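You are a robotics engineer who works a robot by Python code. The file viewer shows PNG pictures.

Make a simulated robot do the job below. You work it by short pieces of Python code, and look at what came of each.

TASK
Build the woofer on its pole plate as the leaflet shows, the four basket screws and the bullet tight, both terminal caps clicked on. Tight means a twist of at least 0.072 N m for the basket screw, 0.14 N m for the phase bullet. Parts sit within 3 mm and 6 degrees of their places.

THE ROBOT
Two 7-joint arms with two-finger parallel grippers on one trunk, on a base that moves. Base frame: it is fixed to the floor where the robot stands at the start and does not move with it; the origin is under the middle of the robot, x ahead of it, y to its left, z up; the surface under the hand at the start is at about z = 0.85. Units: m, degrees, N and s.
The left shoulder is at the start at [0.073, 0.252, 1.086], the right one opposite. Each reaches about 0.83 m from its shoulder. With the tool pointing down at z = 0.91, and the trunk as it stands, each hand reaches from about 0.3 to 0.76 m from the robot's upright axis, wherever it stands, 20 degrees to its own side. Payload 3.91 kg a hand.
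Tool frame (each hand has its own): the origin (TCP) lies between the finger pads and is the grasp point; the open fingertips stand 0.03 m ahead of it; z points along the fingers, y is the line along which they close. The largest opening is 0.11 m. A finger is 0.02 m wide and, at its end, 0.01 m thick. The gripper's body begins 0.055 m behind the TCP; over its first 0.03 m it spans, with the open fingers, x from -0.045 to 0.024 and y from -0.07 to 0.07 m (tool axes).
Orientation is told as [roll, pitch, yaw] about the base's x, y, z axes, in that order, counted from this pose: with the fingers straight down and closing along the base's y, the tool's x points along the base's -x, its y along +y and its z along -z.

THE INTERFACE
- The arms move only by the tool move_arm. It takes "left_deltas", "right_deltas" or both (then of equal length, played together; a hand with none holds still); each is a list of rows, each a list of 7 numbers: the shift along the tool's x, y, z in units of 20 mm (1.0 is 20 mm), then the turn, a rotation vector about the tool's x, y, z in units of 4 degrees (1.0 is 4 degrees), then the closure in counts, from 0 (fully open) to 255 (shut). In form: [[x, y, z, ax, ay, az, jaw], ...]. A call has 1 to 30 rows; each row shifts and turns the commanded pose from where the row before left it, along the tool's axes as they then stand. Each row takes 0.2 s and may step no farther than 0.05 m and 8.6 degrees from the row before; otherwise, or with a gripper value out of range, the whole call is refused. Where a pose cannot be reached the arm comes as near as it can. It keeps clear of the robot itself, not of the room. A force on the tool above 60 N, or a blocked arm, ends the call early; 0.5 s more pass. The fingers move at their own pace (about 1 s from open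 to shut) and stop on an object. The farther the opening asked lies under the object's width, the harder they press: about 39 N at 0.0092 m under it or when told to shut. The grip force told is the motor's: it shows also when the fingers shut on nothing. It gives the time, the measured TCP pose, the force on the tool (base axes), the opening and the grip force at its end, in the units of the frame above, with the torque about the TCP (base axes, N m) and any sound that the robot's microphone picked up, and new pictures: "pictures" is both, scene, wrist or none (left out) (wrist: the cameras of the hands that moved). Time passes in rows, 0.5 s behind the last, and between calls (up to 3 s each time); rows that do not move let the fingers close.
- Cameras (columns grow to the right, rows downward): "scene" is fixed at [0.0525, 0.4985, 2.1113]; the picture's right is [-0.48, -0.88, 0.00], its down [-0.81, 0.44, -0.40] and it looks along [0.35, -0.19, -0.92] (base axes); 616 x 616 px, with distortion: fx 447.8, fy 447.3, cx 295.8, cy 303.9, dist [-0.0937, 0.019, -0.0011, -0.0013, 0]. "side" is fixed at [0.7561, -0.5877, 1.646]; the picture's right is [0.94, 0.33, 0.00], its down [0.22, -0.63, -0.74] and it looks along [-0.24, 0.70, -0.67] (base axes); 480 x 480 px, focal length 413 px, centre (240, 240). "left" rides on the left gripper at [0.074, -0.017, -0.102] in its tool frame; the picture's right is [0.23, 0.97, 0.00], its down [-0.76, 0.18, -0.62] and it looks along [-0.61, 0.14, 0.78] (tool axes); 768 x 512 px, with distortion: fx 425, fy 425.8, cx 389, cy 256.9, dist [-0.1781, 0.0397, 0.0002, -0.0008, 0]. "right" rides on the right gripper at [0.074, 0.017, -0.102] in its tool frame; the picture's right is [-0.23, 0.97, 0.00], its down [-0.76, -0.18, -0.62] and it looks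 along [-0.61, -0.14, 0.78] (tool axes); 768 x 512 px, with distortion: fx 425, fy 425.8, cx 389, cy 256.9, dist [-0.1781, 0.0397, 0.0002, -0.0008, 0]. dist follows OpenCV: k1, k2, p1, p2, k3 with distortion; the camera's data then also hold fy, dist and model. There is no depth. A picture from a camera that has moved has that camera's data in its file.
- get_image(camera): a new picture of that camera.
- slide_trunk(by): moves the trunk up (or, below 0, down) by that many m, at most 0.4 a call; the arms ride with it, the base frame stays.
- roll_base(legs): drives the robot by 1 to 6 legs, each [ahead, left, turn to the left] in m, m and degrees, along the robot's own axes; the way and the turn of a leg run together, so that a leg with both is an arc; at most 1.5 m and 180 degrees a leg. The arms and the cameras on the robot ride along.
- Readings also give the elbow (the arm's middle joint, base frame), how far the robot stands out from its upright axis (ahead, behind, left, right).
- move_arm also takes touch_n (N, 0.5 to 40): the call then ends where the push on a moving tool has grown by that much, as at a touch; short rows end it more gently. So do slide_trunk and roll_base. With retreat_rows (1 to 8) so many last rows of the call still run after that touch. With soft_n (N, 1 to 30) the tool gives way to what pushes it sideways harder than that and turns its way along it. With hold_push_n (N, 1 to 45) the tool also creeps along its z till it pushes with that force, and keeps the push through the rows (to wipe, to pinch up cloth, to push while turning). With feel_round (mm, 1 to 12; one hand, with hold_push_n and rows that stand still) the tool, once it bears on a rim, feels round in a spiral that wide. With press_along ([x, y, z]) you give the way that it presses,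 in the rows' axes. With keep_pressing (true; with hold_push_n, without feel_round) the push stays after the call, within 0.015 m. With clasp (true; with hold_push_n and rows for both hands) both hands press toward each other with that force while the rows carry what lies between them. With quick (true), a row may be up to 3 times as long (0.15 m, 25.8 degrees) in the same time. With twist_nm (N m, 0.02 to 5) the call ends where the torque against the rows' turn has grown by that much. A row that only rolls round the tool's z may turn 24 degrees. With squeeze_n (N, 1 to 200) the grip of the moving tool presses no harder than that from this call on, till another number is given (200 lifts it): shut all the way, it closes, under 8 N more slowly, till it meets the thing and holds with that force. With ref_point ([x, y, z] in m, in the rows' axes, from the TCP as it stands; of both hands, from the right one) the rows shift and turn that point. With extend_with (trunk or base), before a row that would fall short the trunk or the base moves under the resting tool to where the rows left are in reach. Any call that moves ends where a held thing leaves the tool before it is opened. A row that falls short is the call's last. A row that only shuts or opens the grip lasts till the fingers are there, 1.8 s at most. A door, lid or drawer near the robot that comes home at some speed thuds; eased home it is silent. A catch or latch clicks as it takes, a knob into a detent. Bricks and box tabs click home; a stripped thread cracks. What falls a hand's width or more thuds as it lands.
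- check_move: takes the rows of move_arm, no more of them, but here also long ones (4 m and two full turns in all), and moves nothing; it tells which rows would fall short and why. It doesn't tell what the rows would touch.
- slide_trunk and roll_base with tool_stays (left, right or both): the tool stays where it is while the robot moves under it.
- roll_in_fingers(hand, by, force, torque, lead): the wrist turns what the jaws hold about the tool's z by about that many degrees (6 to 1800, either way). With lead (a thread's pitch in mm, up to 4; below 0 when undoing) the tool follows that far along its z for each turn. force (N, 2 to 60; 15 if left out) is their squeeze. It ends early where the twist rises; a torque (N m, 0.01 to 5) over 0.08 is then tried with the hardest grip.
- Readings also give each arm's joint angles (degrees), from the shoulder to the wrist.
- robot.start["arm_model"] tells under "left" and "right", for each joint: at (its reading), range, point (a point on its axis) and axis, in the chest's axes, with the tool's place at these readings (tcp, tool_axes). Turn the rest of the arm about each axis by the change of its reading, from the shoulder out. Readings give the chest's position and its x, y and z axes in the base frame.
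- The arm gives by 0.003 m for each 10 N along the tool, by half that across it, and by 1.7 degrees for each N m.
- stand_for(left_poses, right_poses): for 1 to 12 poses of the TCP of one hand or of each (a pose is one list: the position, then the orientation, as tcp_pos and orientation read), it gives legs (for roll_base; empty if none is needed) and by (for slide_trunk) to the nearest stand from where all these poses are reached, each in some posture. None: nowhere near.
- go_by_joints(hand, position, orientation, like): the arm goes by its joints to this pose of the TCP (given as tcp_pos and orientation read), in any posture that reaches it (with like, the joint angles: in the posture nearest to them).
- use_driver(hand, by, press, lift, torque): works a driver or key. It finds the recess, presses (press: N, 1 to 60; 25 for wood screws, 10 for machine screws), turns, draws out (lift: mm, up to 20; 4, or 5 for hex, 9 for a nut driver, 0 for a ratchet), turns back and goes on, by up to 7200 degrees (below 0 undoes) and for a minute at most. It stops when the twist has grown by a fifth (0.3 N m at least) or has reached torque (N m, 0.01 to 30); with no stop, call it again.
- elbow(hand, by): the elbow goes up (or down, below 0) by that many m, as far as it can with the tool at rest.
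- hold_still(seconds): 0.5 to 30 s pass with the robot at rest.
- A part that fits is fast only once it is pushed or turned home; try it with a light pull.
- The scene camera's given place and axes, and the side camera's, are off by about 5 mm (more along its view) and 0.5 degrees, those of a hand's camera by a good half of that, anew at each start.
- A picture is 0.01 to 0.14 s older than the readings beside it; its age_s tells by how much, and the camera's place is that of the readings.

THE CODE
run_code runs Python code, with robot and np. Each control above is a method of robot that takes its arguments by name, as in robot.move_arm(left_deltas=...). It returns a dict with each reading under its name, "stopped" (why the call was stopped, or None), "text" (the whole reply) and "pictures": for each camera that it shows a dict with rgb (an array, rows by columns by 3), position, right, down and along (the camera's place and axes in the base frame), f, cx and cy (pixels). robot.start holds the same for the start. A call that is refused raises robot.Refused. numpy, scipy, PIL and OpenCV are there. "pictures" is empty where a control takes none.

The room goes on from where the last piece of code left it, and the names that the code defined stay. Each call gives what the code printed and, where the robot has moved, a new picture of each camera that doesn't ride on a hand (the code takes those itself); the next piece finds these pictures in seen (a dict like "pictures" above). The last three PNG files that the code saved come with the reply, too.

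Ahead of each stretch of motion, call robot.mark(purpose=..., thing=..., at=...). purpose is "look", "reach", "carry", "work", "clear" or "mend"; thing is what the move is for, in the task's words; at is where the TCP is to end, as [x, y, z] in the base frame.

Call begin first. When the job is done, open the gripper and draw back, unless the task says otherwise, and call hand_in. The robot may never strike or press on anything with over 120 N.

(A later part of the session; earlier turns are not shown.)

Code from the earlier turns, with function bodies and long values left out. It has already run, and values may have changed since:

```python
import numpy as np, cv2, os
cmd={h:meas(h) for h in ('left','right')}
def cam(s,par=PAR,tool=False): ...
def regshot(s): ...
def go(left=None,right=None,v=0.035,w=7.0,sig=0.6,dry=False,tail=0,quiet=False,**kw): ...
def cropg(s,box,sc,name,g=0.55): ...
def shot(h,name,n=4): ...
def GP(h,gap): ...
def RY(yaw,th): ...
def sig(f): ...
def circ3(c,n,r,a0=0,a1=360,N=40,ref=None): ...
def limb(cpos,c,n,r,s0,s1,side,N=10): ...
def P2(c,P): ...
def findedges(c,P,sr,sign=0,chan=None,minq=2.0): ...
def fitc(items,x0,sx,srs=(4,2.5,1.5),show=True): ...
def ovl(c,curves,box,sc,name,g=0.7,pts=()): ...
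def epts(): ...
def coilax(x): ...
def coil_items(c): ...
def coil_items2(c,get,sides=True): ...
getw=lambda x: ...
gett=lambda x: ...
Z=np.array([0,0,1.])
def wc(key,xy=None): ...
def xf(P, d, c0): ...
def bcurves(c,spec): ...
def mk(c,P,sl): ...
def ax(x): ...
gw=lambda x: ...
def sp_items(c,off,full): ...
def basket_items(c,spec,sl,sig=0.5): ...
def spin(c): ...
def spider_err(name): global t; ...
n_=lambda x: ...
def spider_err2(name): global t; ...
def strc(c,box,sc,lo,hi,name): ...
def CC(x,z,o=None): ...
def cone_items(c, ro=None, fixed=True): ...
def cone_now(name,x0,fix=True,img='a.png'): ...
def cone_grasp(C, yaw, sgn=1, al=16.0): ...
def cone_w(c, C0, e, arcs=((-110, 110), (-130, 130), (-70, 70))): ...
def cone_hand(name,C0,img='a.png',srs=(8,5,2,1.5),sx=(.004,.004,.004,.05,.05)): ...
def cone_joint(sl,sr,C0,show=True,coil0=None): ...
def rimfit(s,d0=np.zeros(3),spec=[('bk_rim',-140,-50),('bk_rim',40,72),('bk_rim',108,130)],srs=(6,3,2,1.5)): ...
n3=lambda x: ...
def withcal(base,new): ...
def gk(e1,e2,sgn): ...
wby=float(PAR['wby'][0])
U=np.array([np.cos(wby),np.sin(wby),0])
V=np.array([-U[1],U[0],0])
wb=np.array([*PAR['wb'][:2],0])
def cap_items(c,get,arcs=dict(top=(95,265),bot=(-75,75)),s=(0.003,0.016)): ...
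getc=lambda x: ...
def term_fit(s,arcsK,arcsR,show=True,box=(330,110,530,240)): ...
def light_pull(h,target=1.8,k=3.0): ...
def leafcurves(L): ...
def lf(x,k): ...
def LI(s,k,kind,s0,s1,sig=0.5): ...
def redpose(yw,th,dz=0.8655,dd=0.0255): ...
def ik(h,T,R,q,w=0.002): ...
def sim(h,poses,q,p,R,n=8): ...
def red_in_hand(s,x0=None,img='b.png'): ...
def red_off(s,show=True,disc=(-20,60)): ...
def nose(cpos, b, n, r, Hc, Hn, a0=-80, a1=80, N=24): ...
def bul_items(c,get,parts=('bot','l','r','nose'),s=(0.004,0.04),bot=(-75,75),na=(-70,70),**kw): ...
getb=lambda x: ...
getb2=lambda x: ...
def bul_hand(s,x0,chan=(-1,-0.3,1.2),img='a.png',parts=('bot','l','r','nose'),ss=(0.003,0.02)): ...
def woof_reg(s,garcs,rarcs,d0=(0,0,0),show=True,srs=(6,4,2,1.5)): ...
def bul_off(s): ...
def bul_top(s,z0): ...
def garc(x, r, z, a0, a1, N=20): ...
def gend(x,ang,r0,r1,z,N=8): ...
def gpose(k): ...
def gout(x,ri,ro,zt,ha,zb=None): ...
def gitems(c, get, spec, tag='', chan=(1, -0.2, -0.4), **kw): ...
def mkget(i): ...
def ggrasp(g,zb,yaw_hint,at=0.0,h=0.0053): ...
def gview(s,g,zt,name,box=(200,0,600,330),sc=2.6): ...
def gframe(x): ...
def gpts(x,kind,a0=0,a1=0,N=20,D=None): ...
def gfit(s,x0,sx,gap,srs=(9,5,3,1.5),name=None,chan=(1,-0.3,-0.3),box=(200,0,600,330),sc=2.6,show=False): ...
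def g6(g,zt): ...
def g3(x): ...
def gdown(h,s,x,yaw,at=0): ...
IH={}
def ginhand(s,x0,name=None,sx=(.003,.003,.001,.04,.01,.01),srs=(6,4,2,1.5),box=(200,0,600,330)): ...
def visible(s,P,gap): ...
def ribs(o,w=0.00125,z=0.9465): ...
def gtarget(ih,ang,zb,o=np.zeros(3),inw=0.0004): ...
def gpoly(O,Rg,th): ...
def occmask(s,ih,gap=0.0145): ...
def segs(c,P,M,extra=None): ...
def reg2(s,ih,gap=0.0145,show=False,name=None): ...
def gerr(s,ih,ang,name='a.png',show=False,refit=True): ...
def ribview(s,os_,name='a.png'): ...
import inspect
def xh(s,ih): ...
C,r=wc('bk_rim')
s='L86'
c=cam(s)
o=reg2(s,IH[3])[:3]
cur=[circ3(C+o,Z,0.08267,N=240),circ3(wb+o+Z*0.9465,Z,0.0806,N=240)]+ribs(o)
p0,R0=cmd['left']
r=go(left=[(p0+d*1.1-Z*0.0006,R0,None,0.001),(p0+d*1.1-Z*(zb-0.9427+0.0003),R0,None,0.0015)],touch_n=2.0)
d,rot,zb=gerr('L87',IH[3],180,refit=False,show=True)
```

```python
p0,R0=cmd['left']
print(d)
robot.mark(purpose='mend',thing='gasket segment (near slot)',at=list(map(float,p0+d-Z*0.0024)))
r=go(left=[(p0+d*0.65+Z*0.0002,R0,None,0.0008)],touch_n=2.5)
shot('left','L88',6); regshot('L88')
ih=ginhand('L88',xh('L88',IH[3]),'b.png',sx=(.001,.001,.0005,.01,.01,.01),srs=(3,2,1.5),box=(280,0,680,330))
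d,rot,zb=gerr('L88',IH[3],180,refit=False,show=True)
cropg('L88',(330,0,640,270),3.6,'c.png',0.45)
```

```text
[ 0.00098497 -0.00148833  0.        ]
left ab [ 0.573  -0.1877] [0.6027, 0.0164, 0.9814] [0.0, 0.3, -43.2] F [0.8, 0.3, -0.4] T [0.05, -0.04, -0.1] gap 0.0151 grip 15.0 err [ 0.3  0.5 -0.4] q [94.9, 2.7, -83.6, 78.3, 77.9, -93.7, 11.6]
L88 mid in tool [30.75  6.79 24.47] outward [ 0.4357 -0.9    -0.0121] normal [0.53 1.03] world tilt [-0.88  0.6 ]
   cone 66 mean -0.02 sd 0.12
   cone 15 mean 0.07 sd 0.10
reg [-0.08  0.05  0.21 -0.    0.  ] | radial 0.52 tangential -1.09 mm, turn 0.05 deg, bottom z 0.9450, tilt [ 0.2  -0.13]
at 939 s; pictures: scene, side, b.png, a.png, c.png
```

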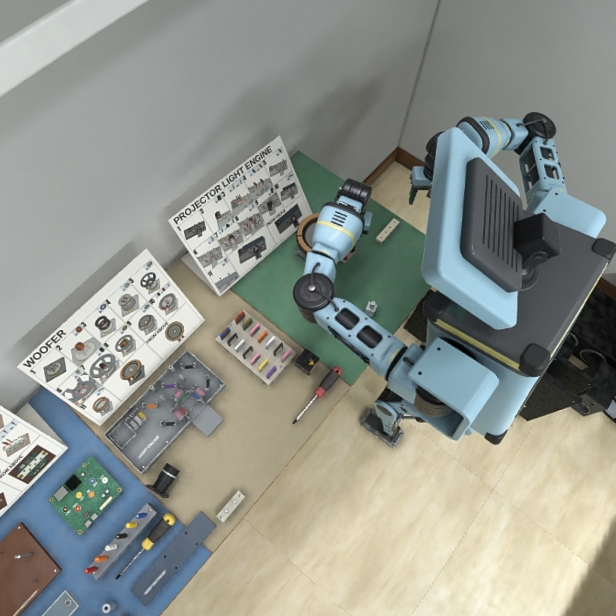

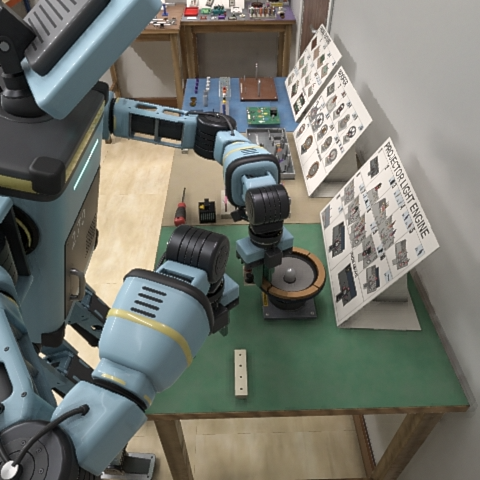

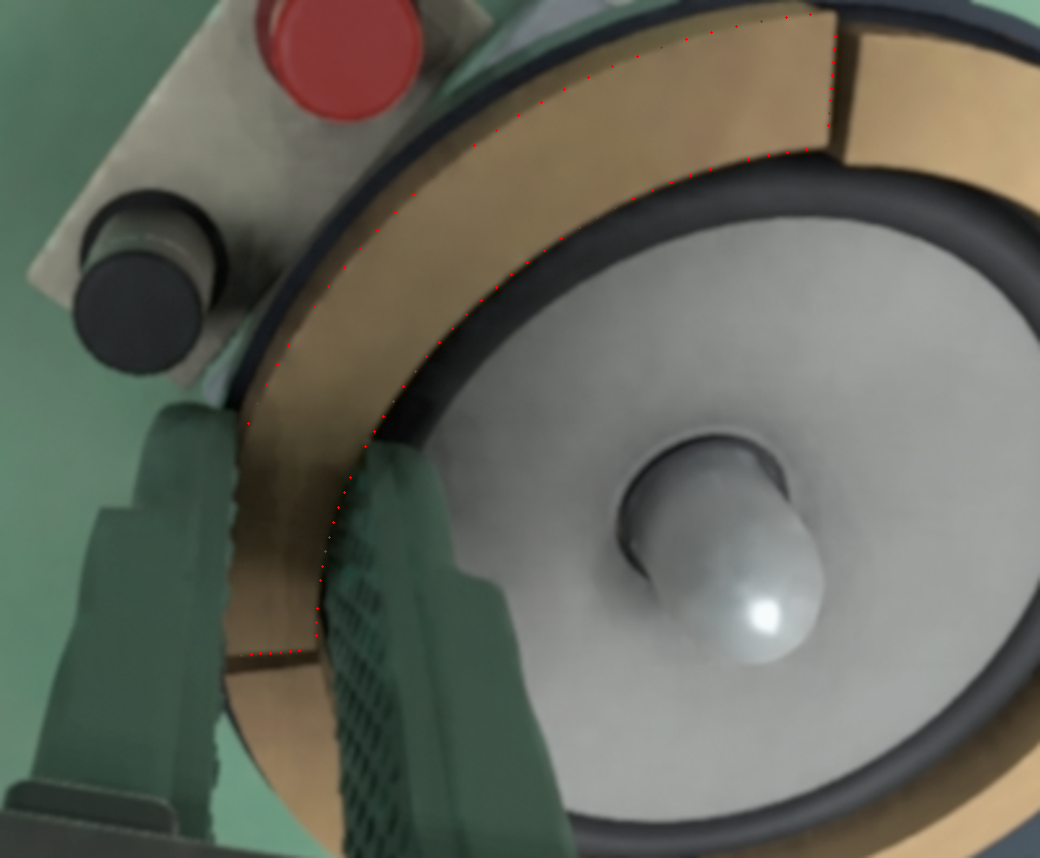

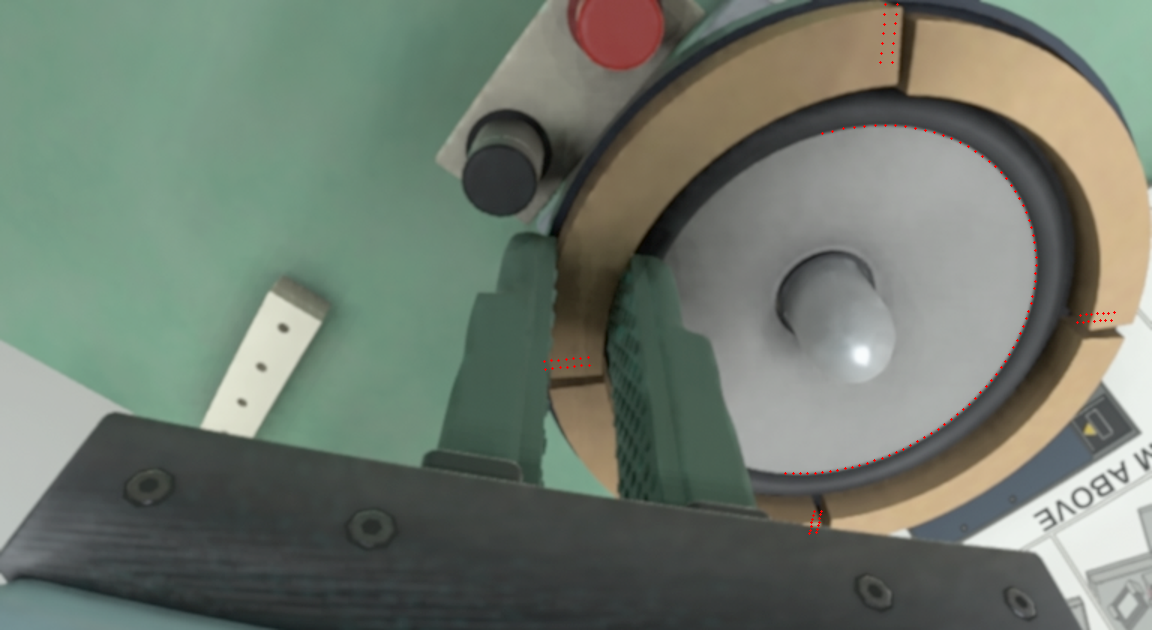

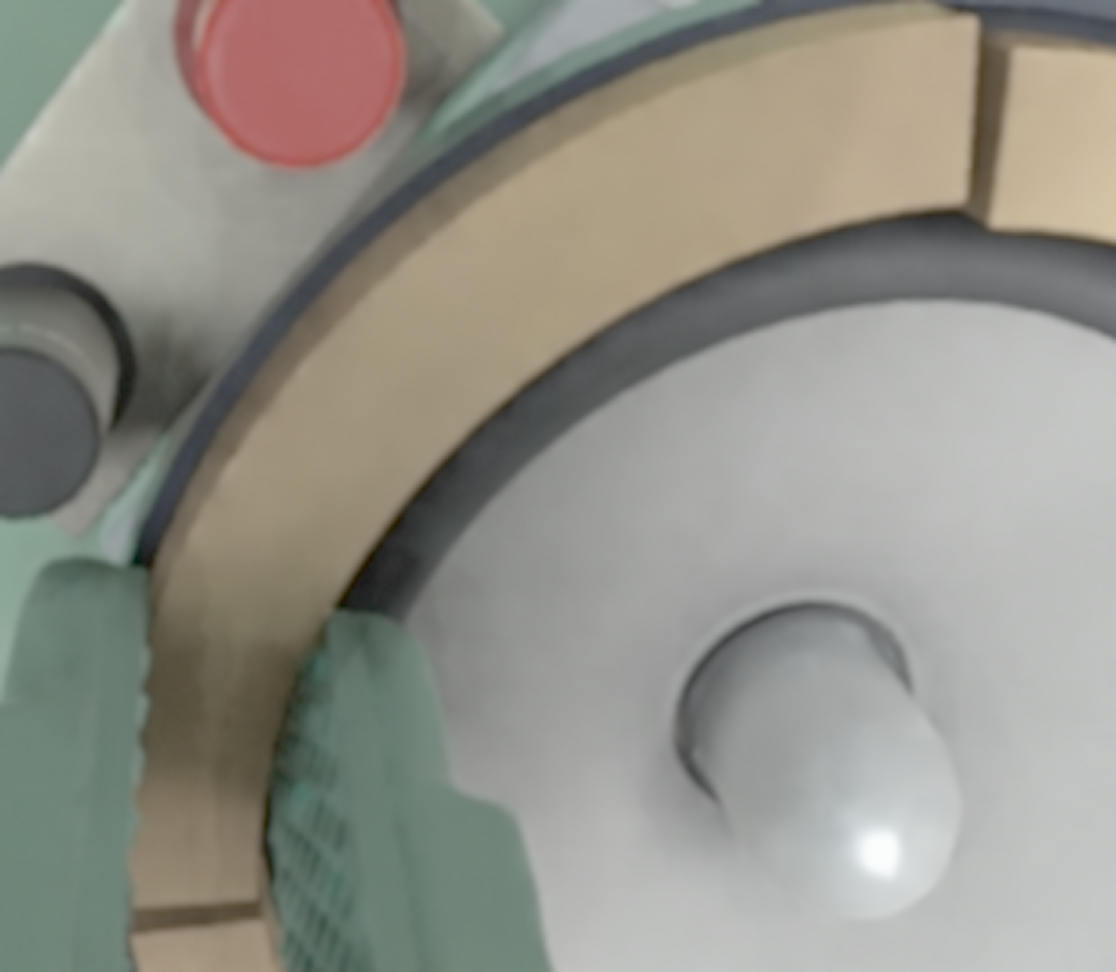

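```python
p0,R0=cmd['left']
print(d)
r=go(left=[(p0+d*0.9+Z*0.0005,R0,None,0.0008)],touch_n=2.5)
shot('left','L89',6); regshot('L89')
ih=ginhand('L89',xh('L89',IH[3]),'b.png',sx=(.001,.001,.0005,.01,.01,.01),srs=(3,2,1.5),box=(280,0,680,330))
d,rot,zb=gerr('L89',IH[3],180,refit=False,show=True)
cropg('L89',(330,0,640,270),3.6,'c.png',0.45)
```

```text
[ 0.00115849 -0.00071708  0.        ]
left ab [ 0.5729 -0.1892] [0.6031, 0.015, 0.9812] [-0.1, 0.4, -43.1] F [-1.4, 1.3, 0.2] T [-0.03, 0.01, 0.02] gap 0.0151 grip 14.5 err [-0.4 -0.3 -1.1] q [95.0, 2.2, -83.5, 77.6, 78.0, -93.8, 11.5]
L89 mid in tool [30.88  6.83 24.46] outward [ 0.4382 -0.8986 -0.0215] normal [0.42 1.58] world tilt [-1.21  1.12]
   cone 67 mean -0.01 sd 0.11
   cone 4 mean -0.06 sd 0.10
   cone 16 mean 0.07 sd 0.09
reg [ 0.07 -0.43 -0.    0.    0.  ] | radial -0.07 tangential 0.82 mm, turn 0.20 deg, bottom z 0.9456, tilt [ 0.27 -0.14]
at 941 s; pictures: scene, side, b.png, a.png, c.png
```

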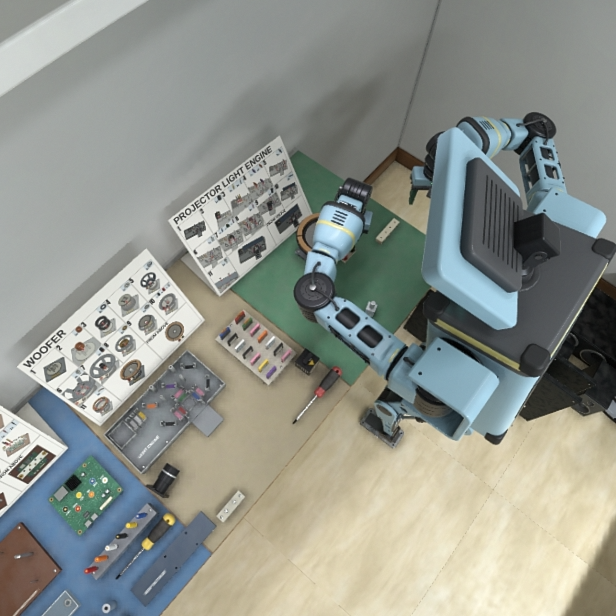

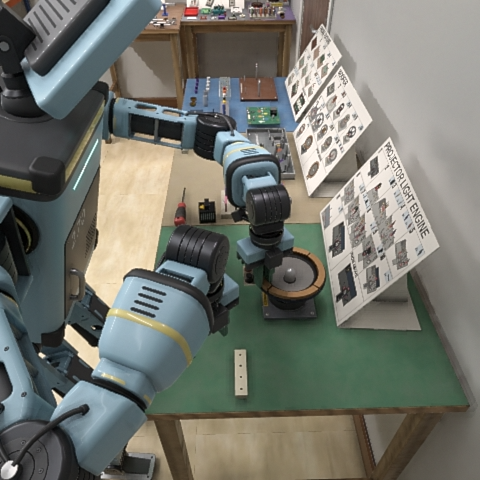

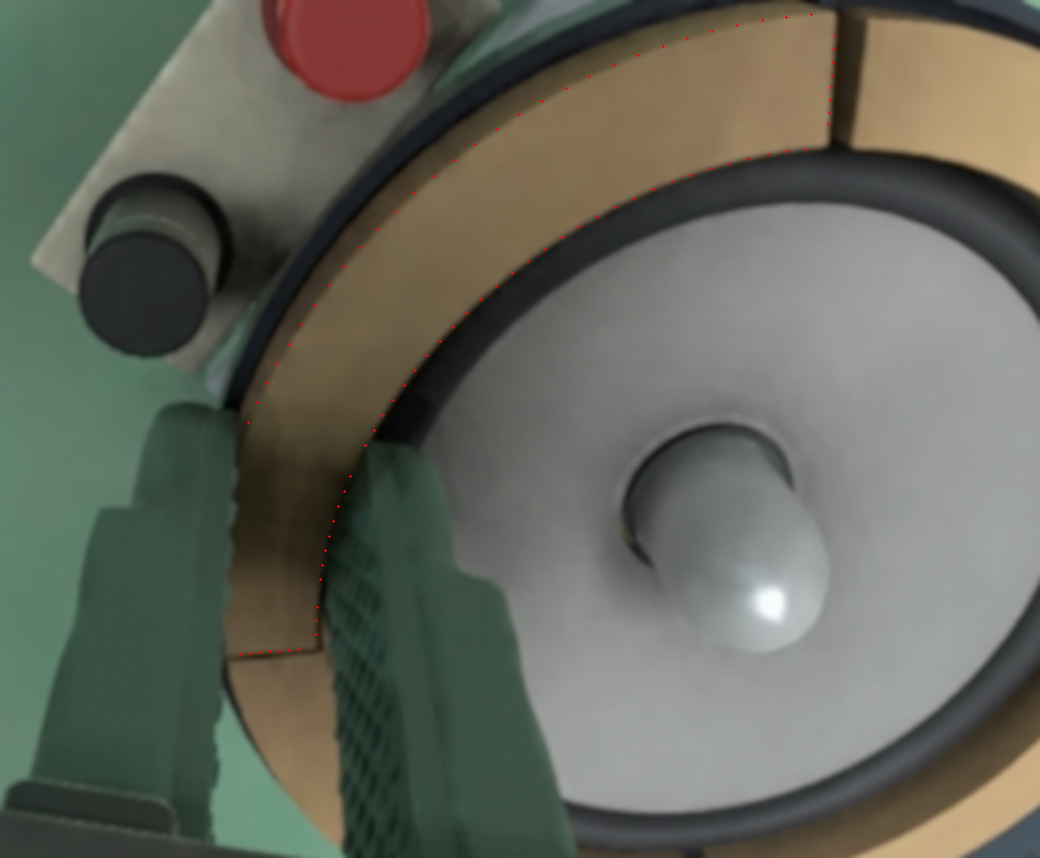

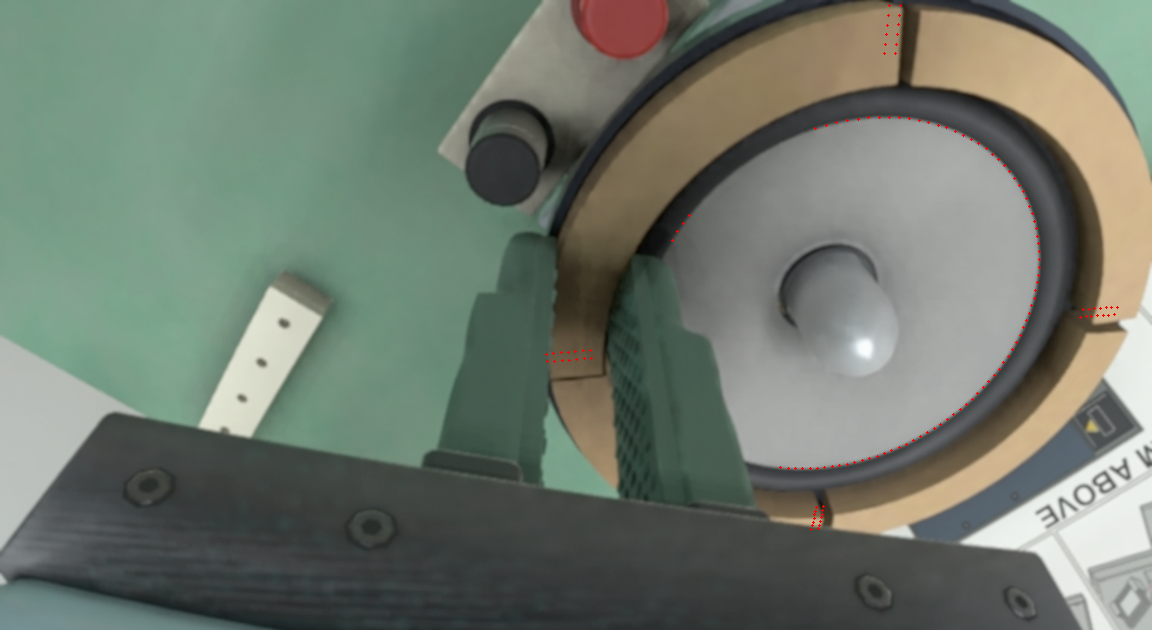

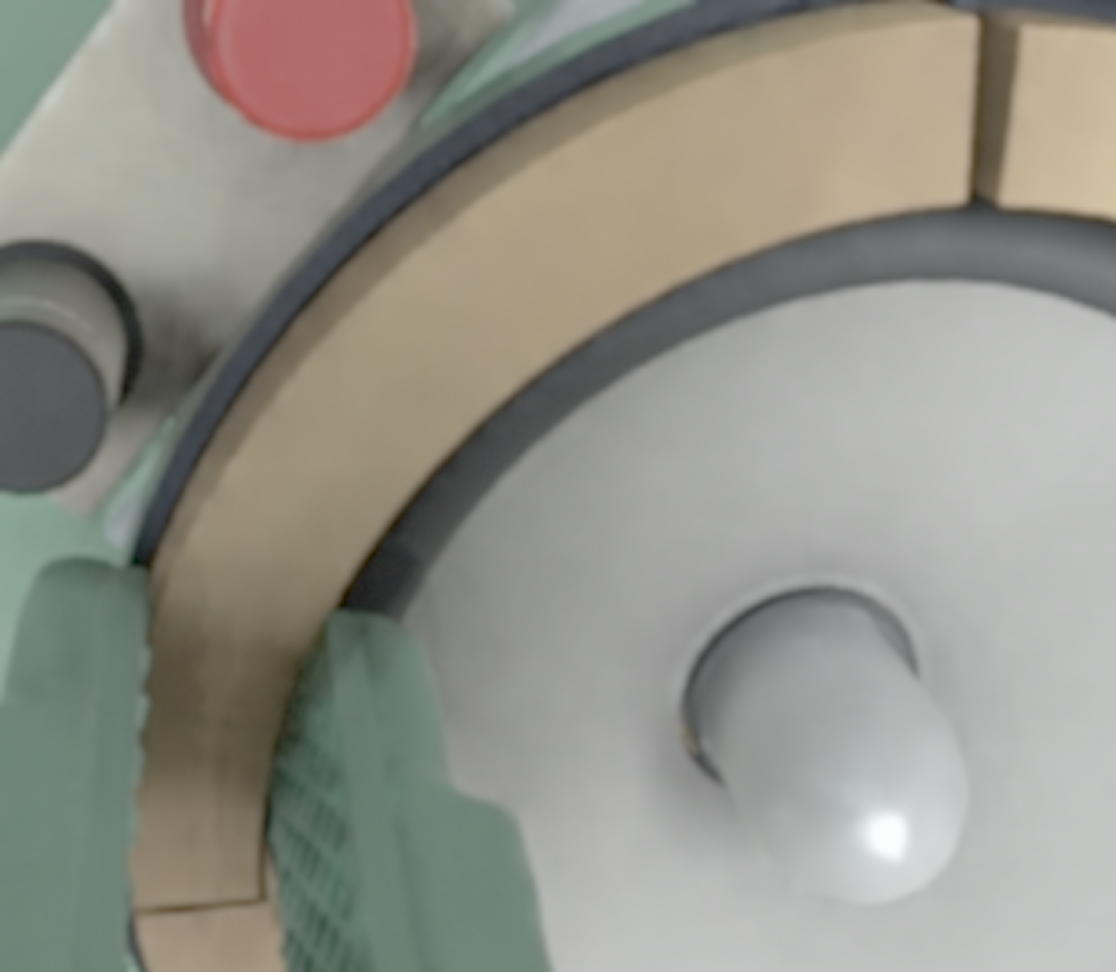

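```python
p0,R0=cmd['left']
robot.mark(purpose='carry',thing='gasket segment (near slot)',at=list(map(float,p0-Z*0.003)))
r=go(left=[(p0+d*0.35-Z*0.0032,R0,None,0.0012)],touch_n=2.5)
shot('left','L90',6); regshot('L90')
ih=ginhand('L90',xh('L90',IH[3]),'b.png',sx=(.001,.001,.0005,.01,.01,.01),srs=(3,2,1.5),box=(280,0,680,330))
d,rot,zb=gerr('L90',IH[3],180,refit=False,show=True)
cropg('L90',(330,0,640,270),3.6,'c.png',0.45)
```

```text
STOPPED: stopped in row 4 (left hand): the force on the tool changed by as much as was asked; the commanded pose now lies on the row's line, as far along as the tool got 
TEXT: ["stopped in row 4 (left hand): the force on the tool changed by as much as was asked; the commanded pose now lies on the row's line, as far along as the tool got"]
left ab [ 0.5727 -0.1893] [0.603, 0.0148, 0.9813] [-0.2, 0.4, -43.3] F [-0.5, -0.7, 0.6] T [0.01, -0.01, -0.02] gap 0.0151 grip 14.9 err [0. 0. 0.] q [95.0, 2.3, -83.5, 77.7, 77.9, -93.8, 11.5]
L90 mid in tool [30.79  6.78 24.48] outward [ 0.4355 -0.8999 -0.0204] normal [0.2  1.39] world tilt [-0.97  1.17]
   cone 67 mean -0.02 sd 0.12
   cone 4 mean -0.04 sd 0.03
   cone 16 mean 0.11 sd 0.14
reg [ 0.07 -0.52 -0.19 -0.   -0.  ] | radial 0.09 tangential 0.95 mm, turn 0.08 deg, bottom z 0.9459, tilt [ 0.28 -0.08]
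at 942 s; pictures: scene, side, b.png, a.png, c.png
```

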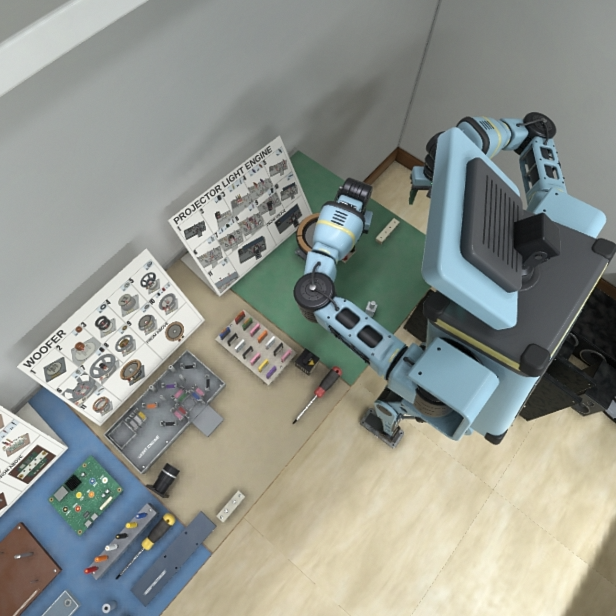

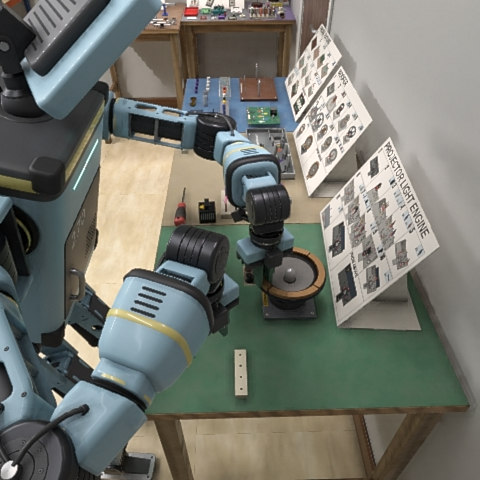

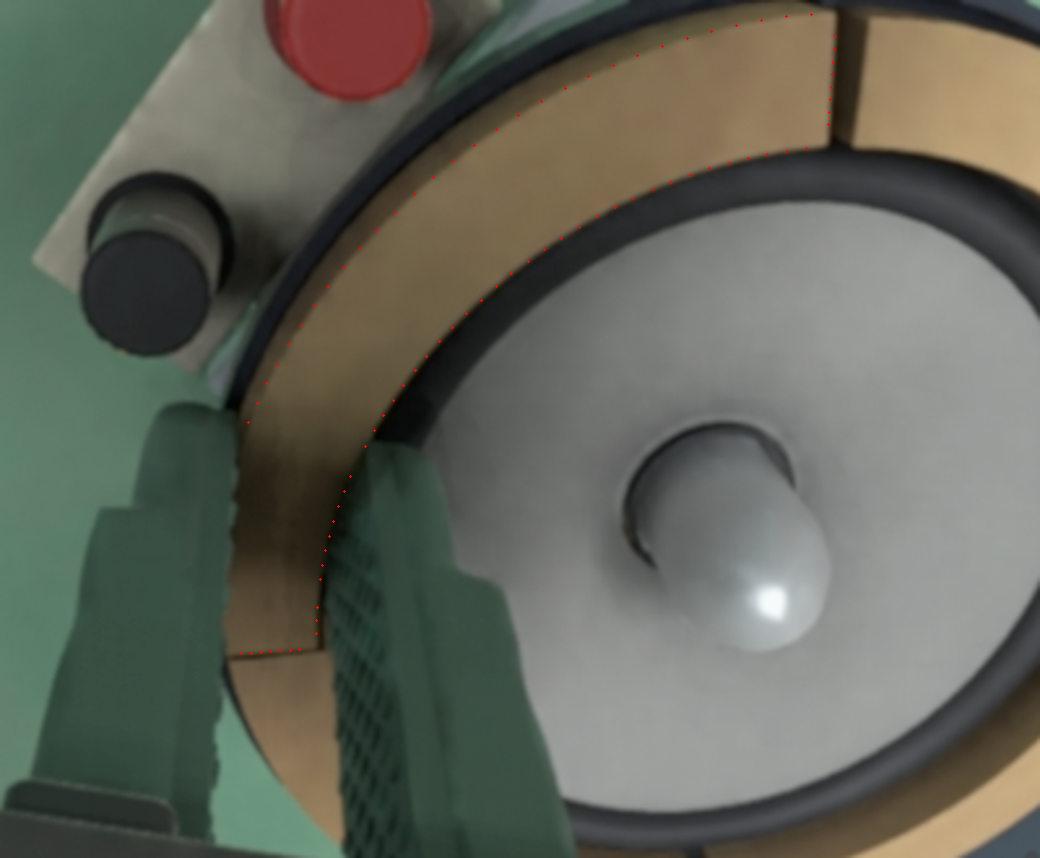

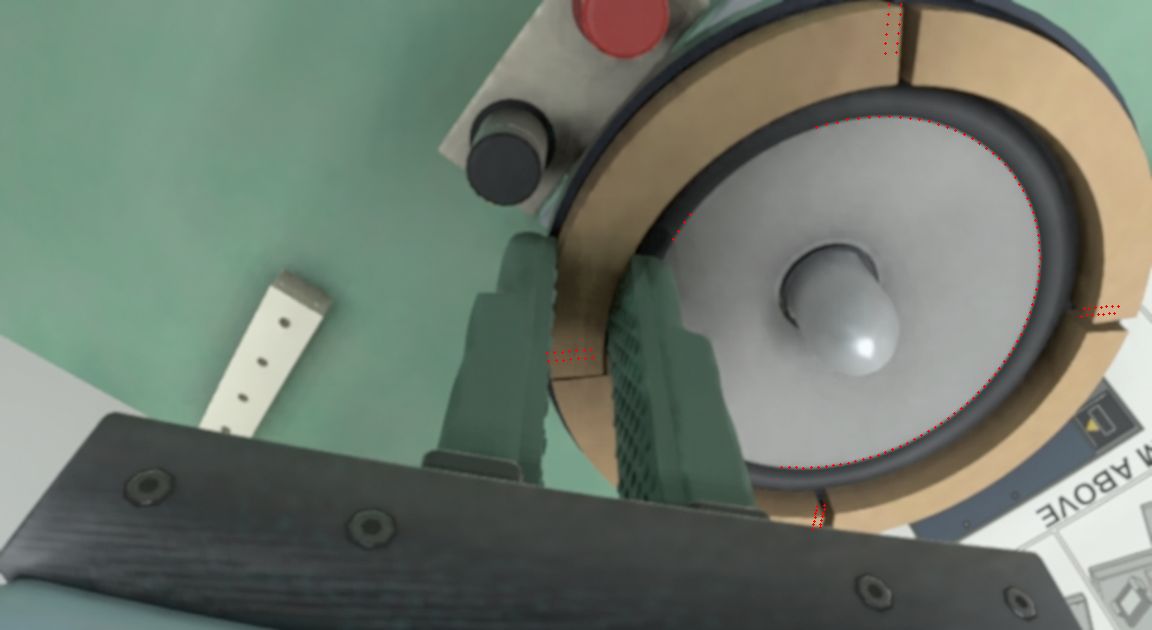

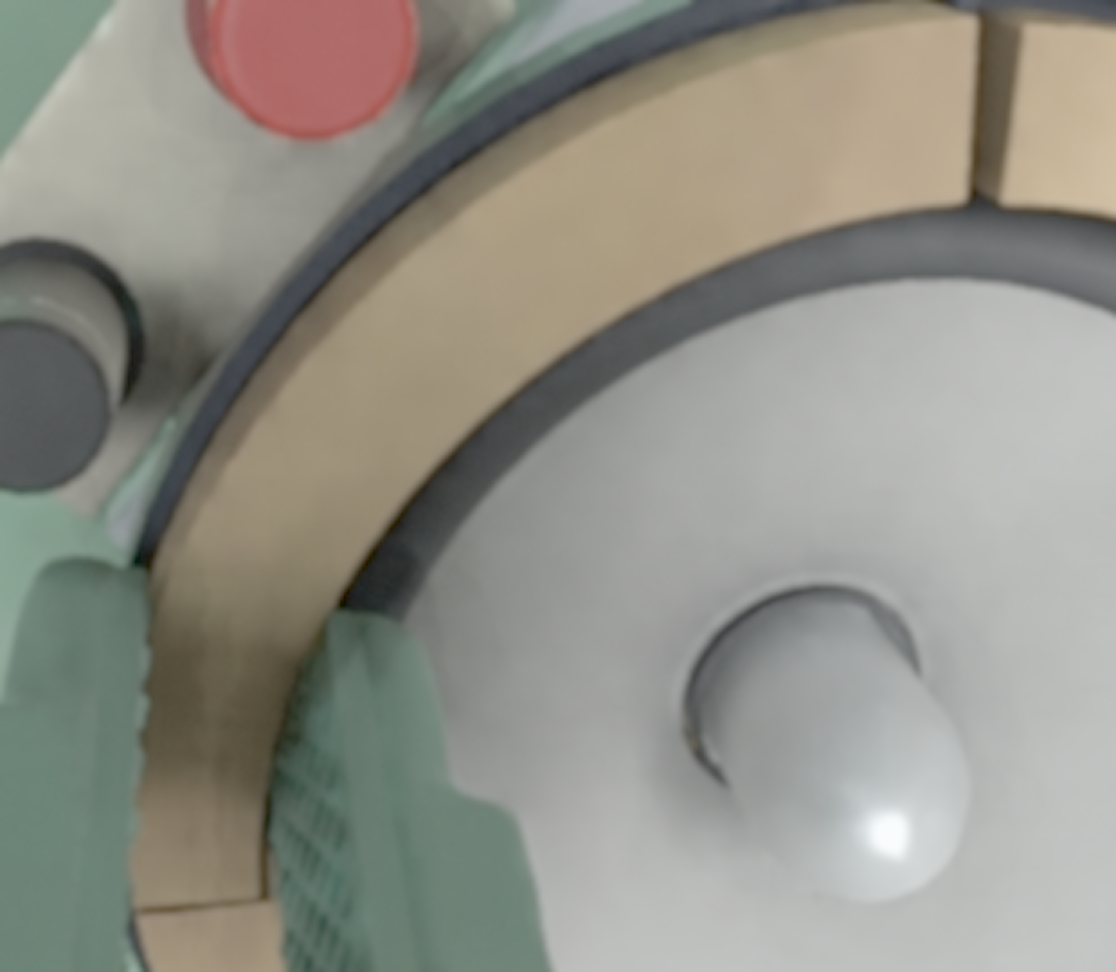

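```python
p0,R0=cmd['left']
a=wby+np.pi; e=np.array([np.cos(a),np.sin(a),0]); n=np.cross(Z,e)
robot.mark(purpose='mend',thing='gasket segment (near slot)',at=list(map(float,p0-Z*0.003)))
r=go(left=[(p0-e*0.0008-n*0.0007+Z*0.0002,R0,None,0.0008)],touch_n=2.5)
shot('left','L91',6); regshot('L91')
d,rot,zb=gerr('L91',IH[3],180,refit=False,show=True)
cropg('L91',(330,0,640,270),3.6,'c.png',0.45)
```

```text
STOPPED: stopped in row 4 (left hand): the force on the tool changed by as much as was asked; the commanded pose now lies on the row's line, as far along as the tool got 
TEXT: ["stopped in row 4 (left hand): the force on the tool changed by as much as was asked; the commanded pose now lies on the row's line, as far along as the tool got"]
left ab [ 0.5729 -0.1906] [0.6036, 0.0137, 0.9818] [0.1, 0.2, -43.1] F [0.0, 0.4, 0.7] T [-0.01, -0.02, -0.02] gap 0.0151 grip 14.9 err [0. 0. 0.] q [95.0, 2.3, -83.4, 77.7, 77.9, -93.8, 11.5]
   cone 67 mean -0.00 sd 0.11
   cone 5 mean -0.08 sd 0.04
   cone 16 mean 0.05 sd 0.06
reg [ 0.31 -1.    0.29 -0.   -0.  ] | radial -0.29 tangential 1.12 mm, turn 0.19 deg, bottom z 0.9459, tilt [ 0.08 -0.13]
at 943 s; pictures: scene, side, a.png, c.png
```

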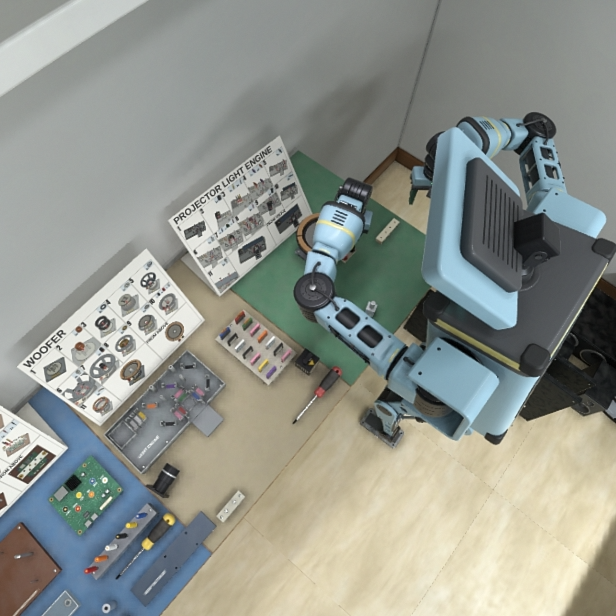

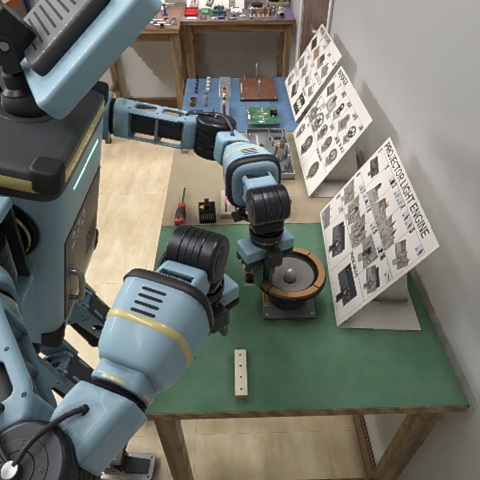

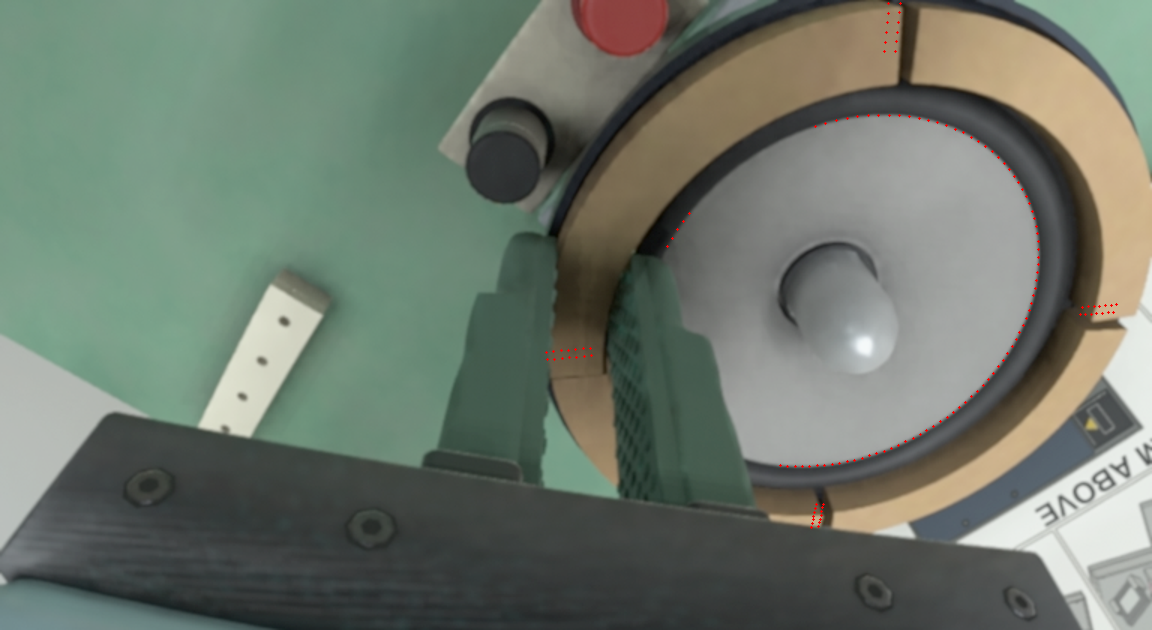

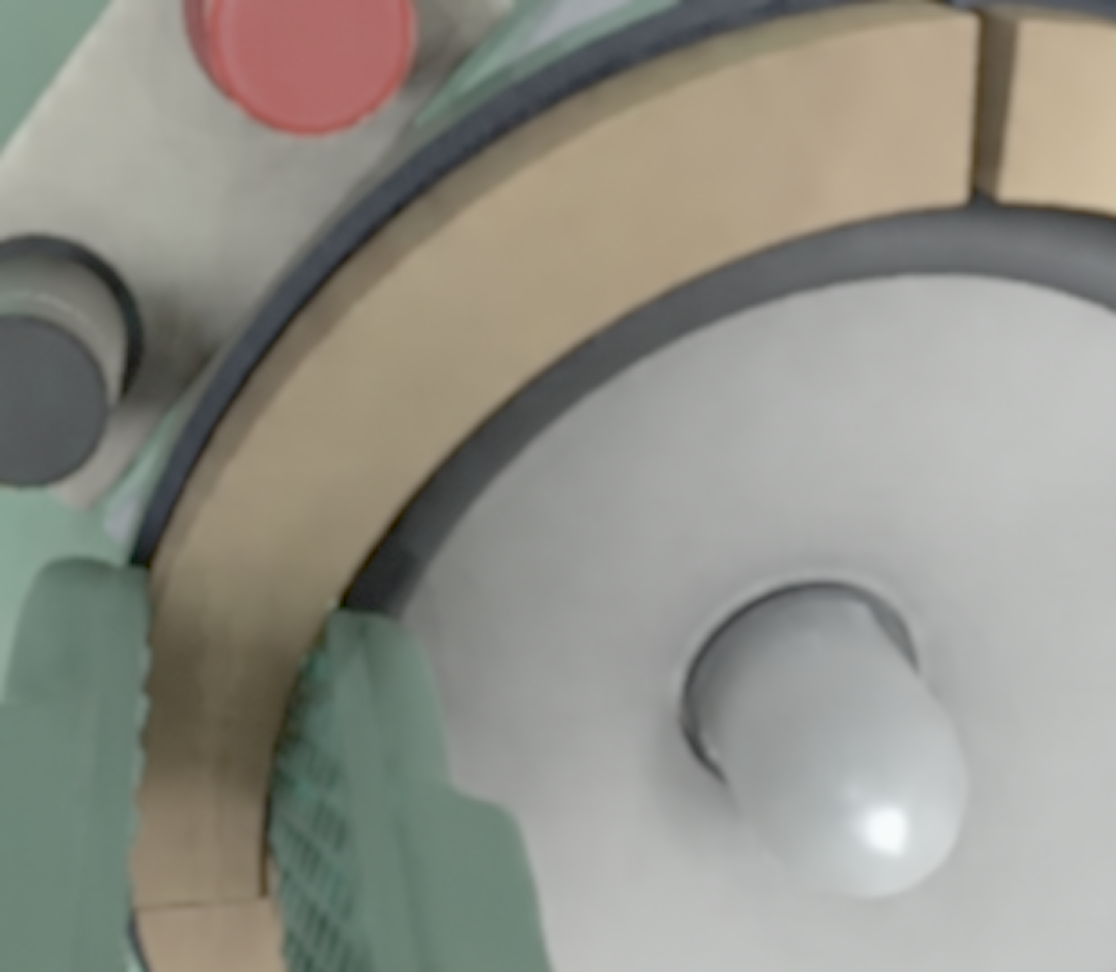

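```python
p0,R0=cmd['left']
r=go(left=[(p0-e*0.0003-n*0.0011+Z*0.0005,R0,None,0.001)],tail=1)
shot('left','L92',6); regshot('L92')
d,rot,zb=gerr('L92',IH[3],180,refit=False,show=True)
cropg('L92',(330,0,640,270),3.6,'c.png',0.45)
```

```text
left ab [ 0.5736 -0.1875] [0.6032, 0.0168, 0.9826] [0.0, 0.2, -43.1] F [-0.4, 0.8, 0.0] T [0.01, -0.04, 0.0] gap 0.0151 grip 14.5 err [-0.3  2.   0.3] q [95.0, 2.5, -83.4, 77.8, 77.9, -93.8, 11.3]
   cone 66 mean -0.01 sd 0.10
   cone 4 mean -0.11 sd 0.12
   cone 15 mean 0.06 sd 0.07
reg [-0.49 -0.19  0.67 -0.   -0.  ] | radial -1.09 tangential -0.54 mm, turn 0.19 deg, bottom z 0.9458, tilt [ 0.15 -0.09]
at 944 s; pictures: scene, side, a.png, c.png
```

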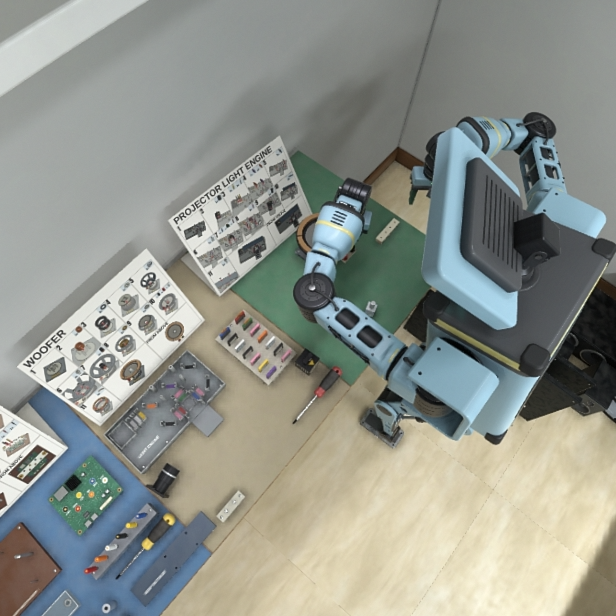

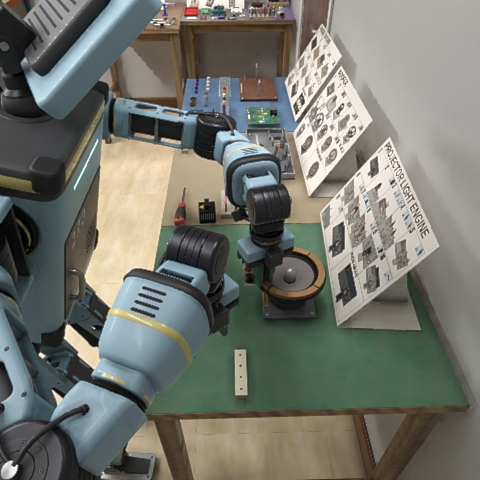

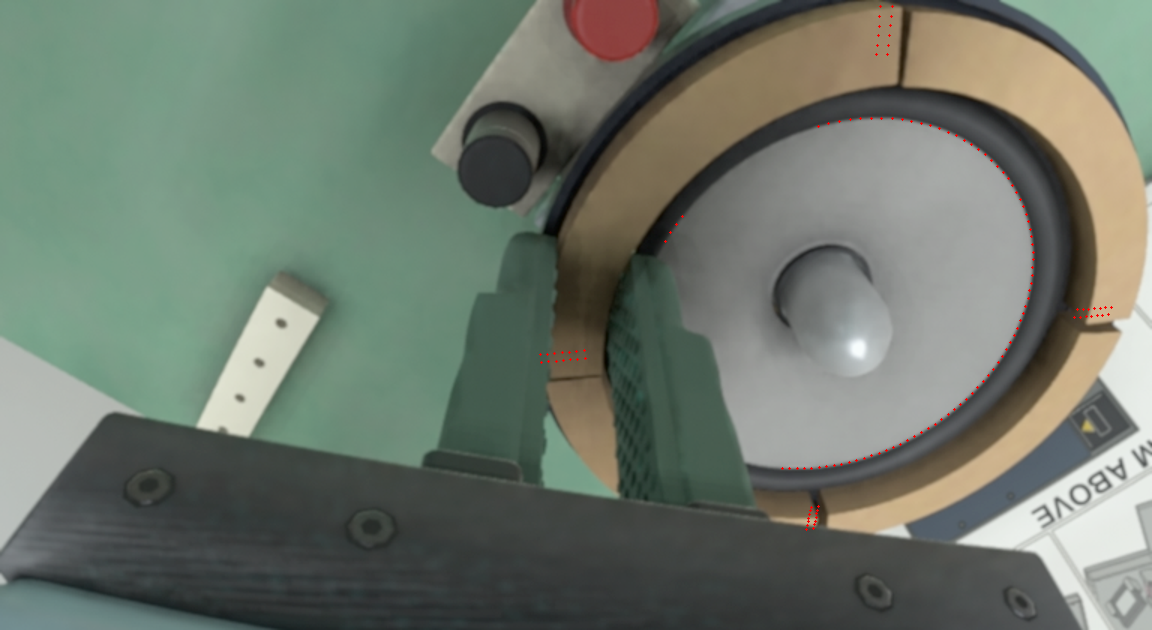

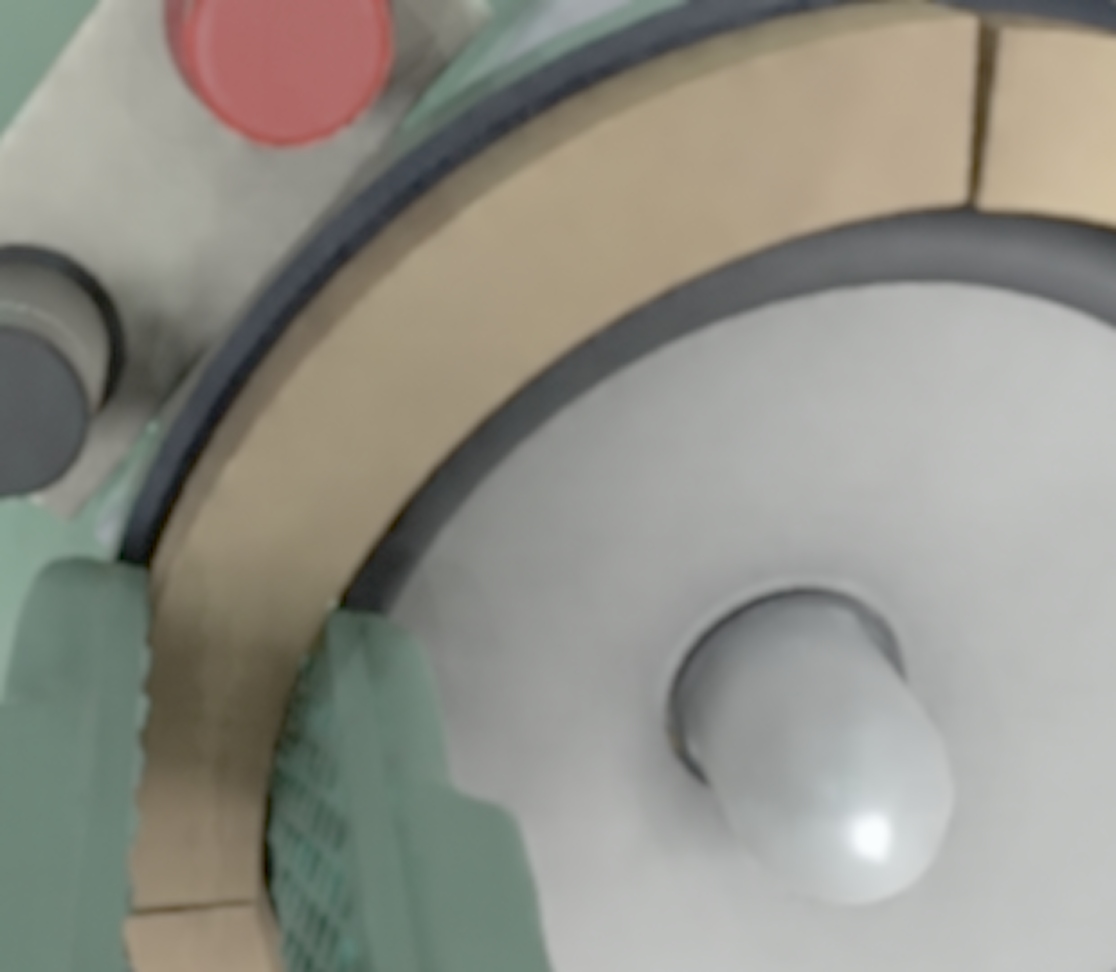

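```python
p0,R0=cmd['left']
robot.mark(purpose='carry',thing='gasket segment (near slot)',at=list(map(float,p0-Z*0.003)))
r=go(left=[(p0+e*0.0004+n*0.0002-Z*0.001,R0,None,0.001),(p0+e*0.0005+n*0.0002-Z*0.0032,R0,None,0.0012)],touch_n=4)
shot('left','L93',6); regshot('L93')
ih=ginhand('L93',xh('L93',IH[3]),'b.png',sx=(.001,.001,.0005,.01,.01,.01),srs=(3,2,1.5),box=(280,0,680,330))
d,rot,zb=gerr('L93',IH[3],180,refit=False,show=True)
cropg('L93',(330,0,640,270),3.6,'c.png',0.45)
```

```text
left ab [ 0.5729 -0.1892] [0.6031, 0.015, 0.9778] [0.1, 0.4, -43.2] F [0.7, -0.1, 0.2] T [0.01, -0.01, 0.02] gap 0.0151 grip 14.6 err [ 0.   0.5 -1.3] q [94.7, 2.4, -83.6, 77.8, 77.6, -93.6, 11.4]
L93 mid in tool [30.74  6.68 24.33] outward [ 0.4332 -0.9012 -0.0137] normal [0.37 1.05] world tilt [-0.79  0.74]
   cone 66 mean -0.01 sd 0.11
   cone 15 mean 0.04 sd 0.07
reg [ 0.56 -0.49 -0.78  0.    0.  ] | radial -0.24 tangential 0.20 mm, turn 0.17 deg, bottom z 0.9427, tilt [ 0.21 -0.14]
at 946 s; pictures: scene, side, b.png, a.png, c.png
```

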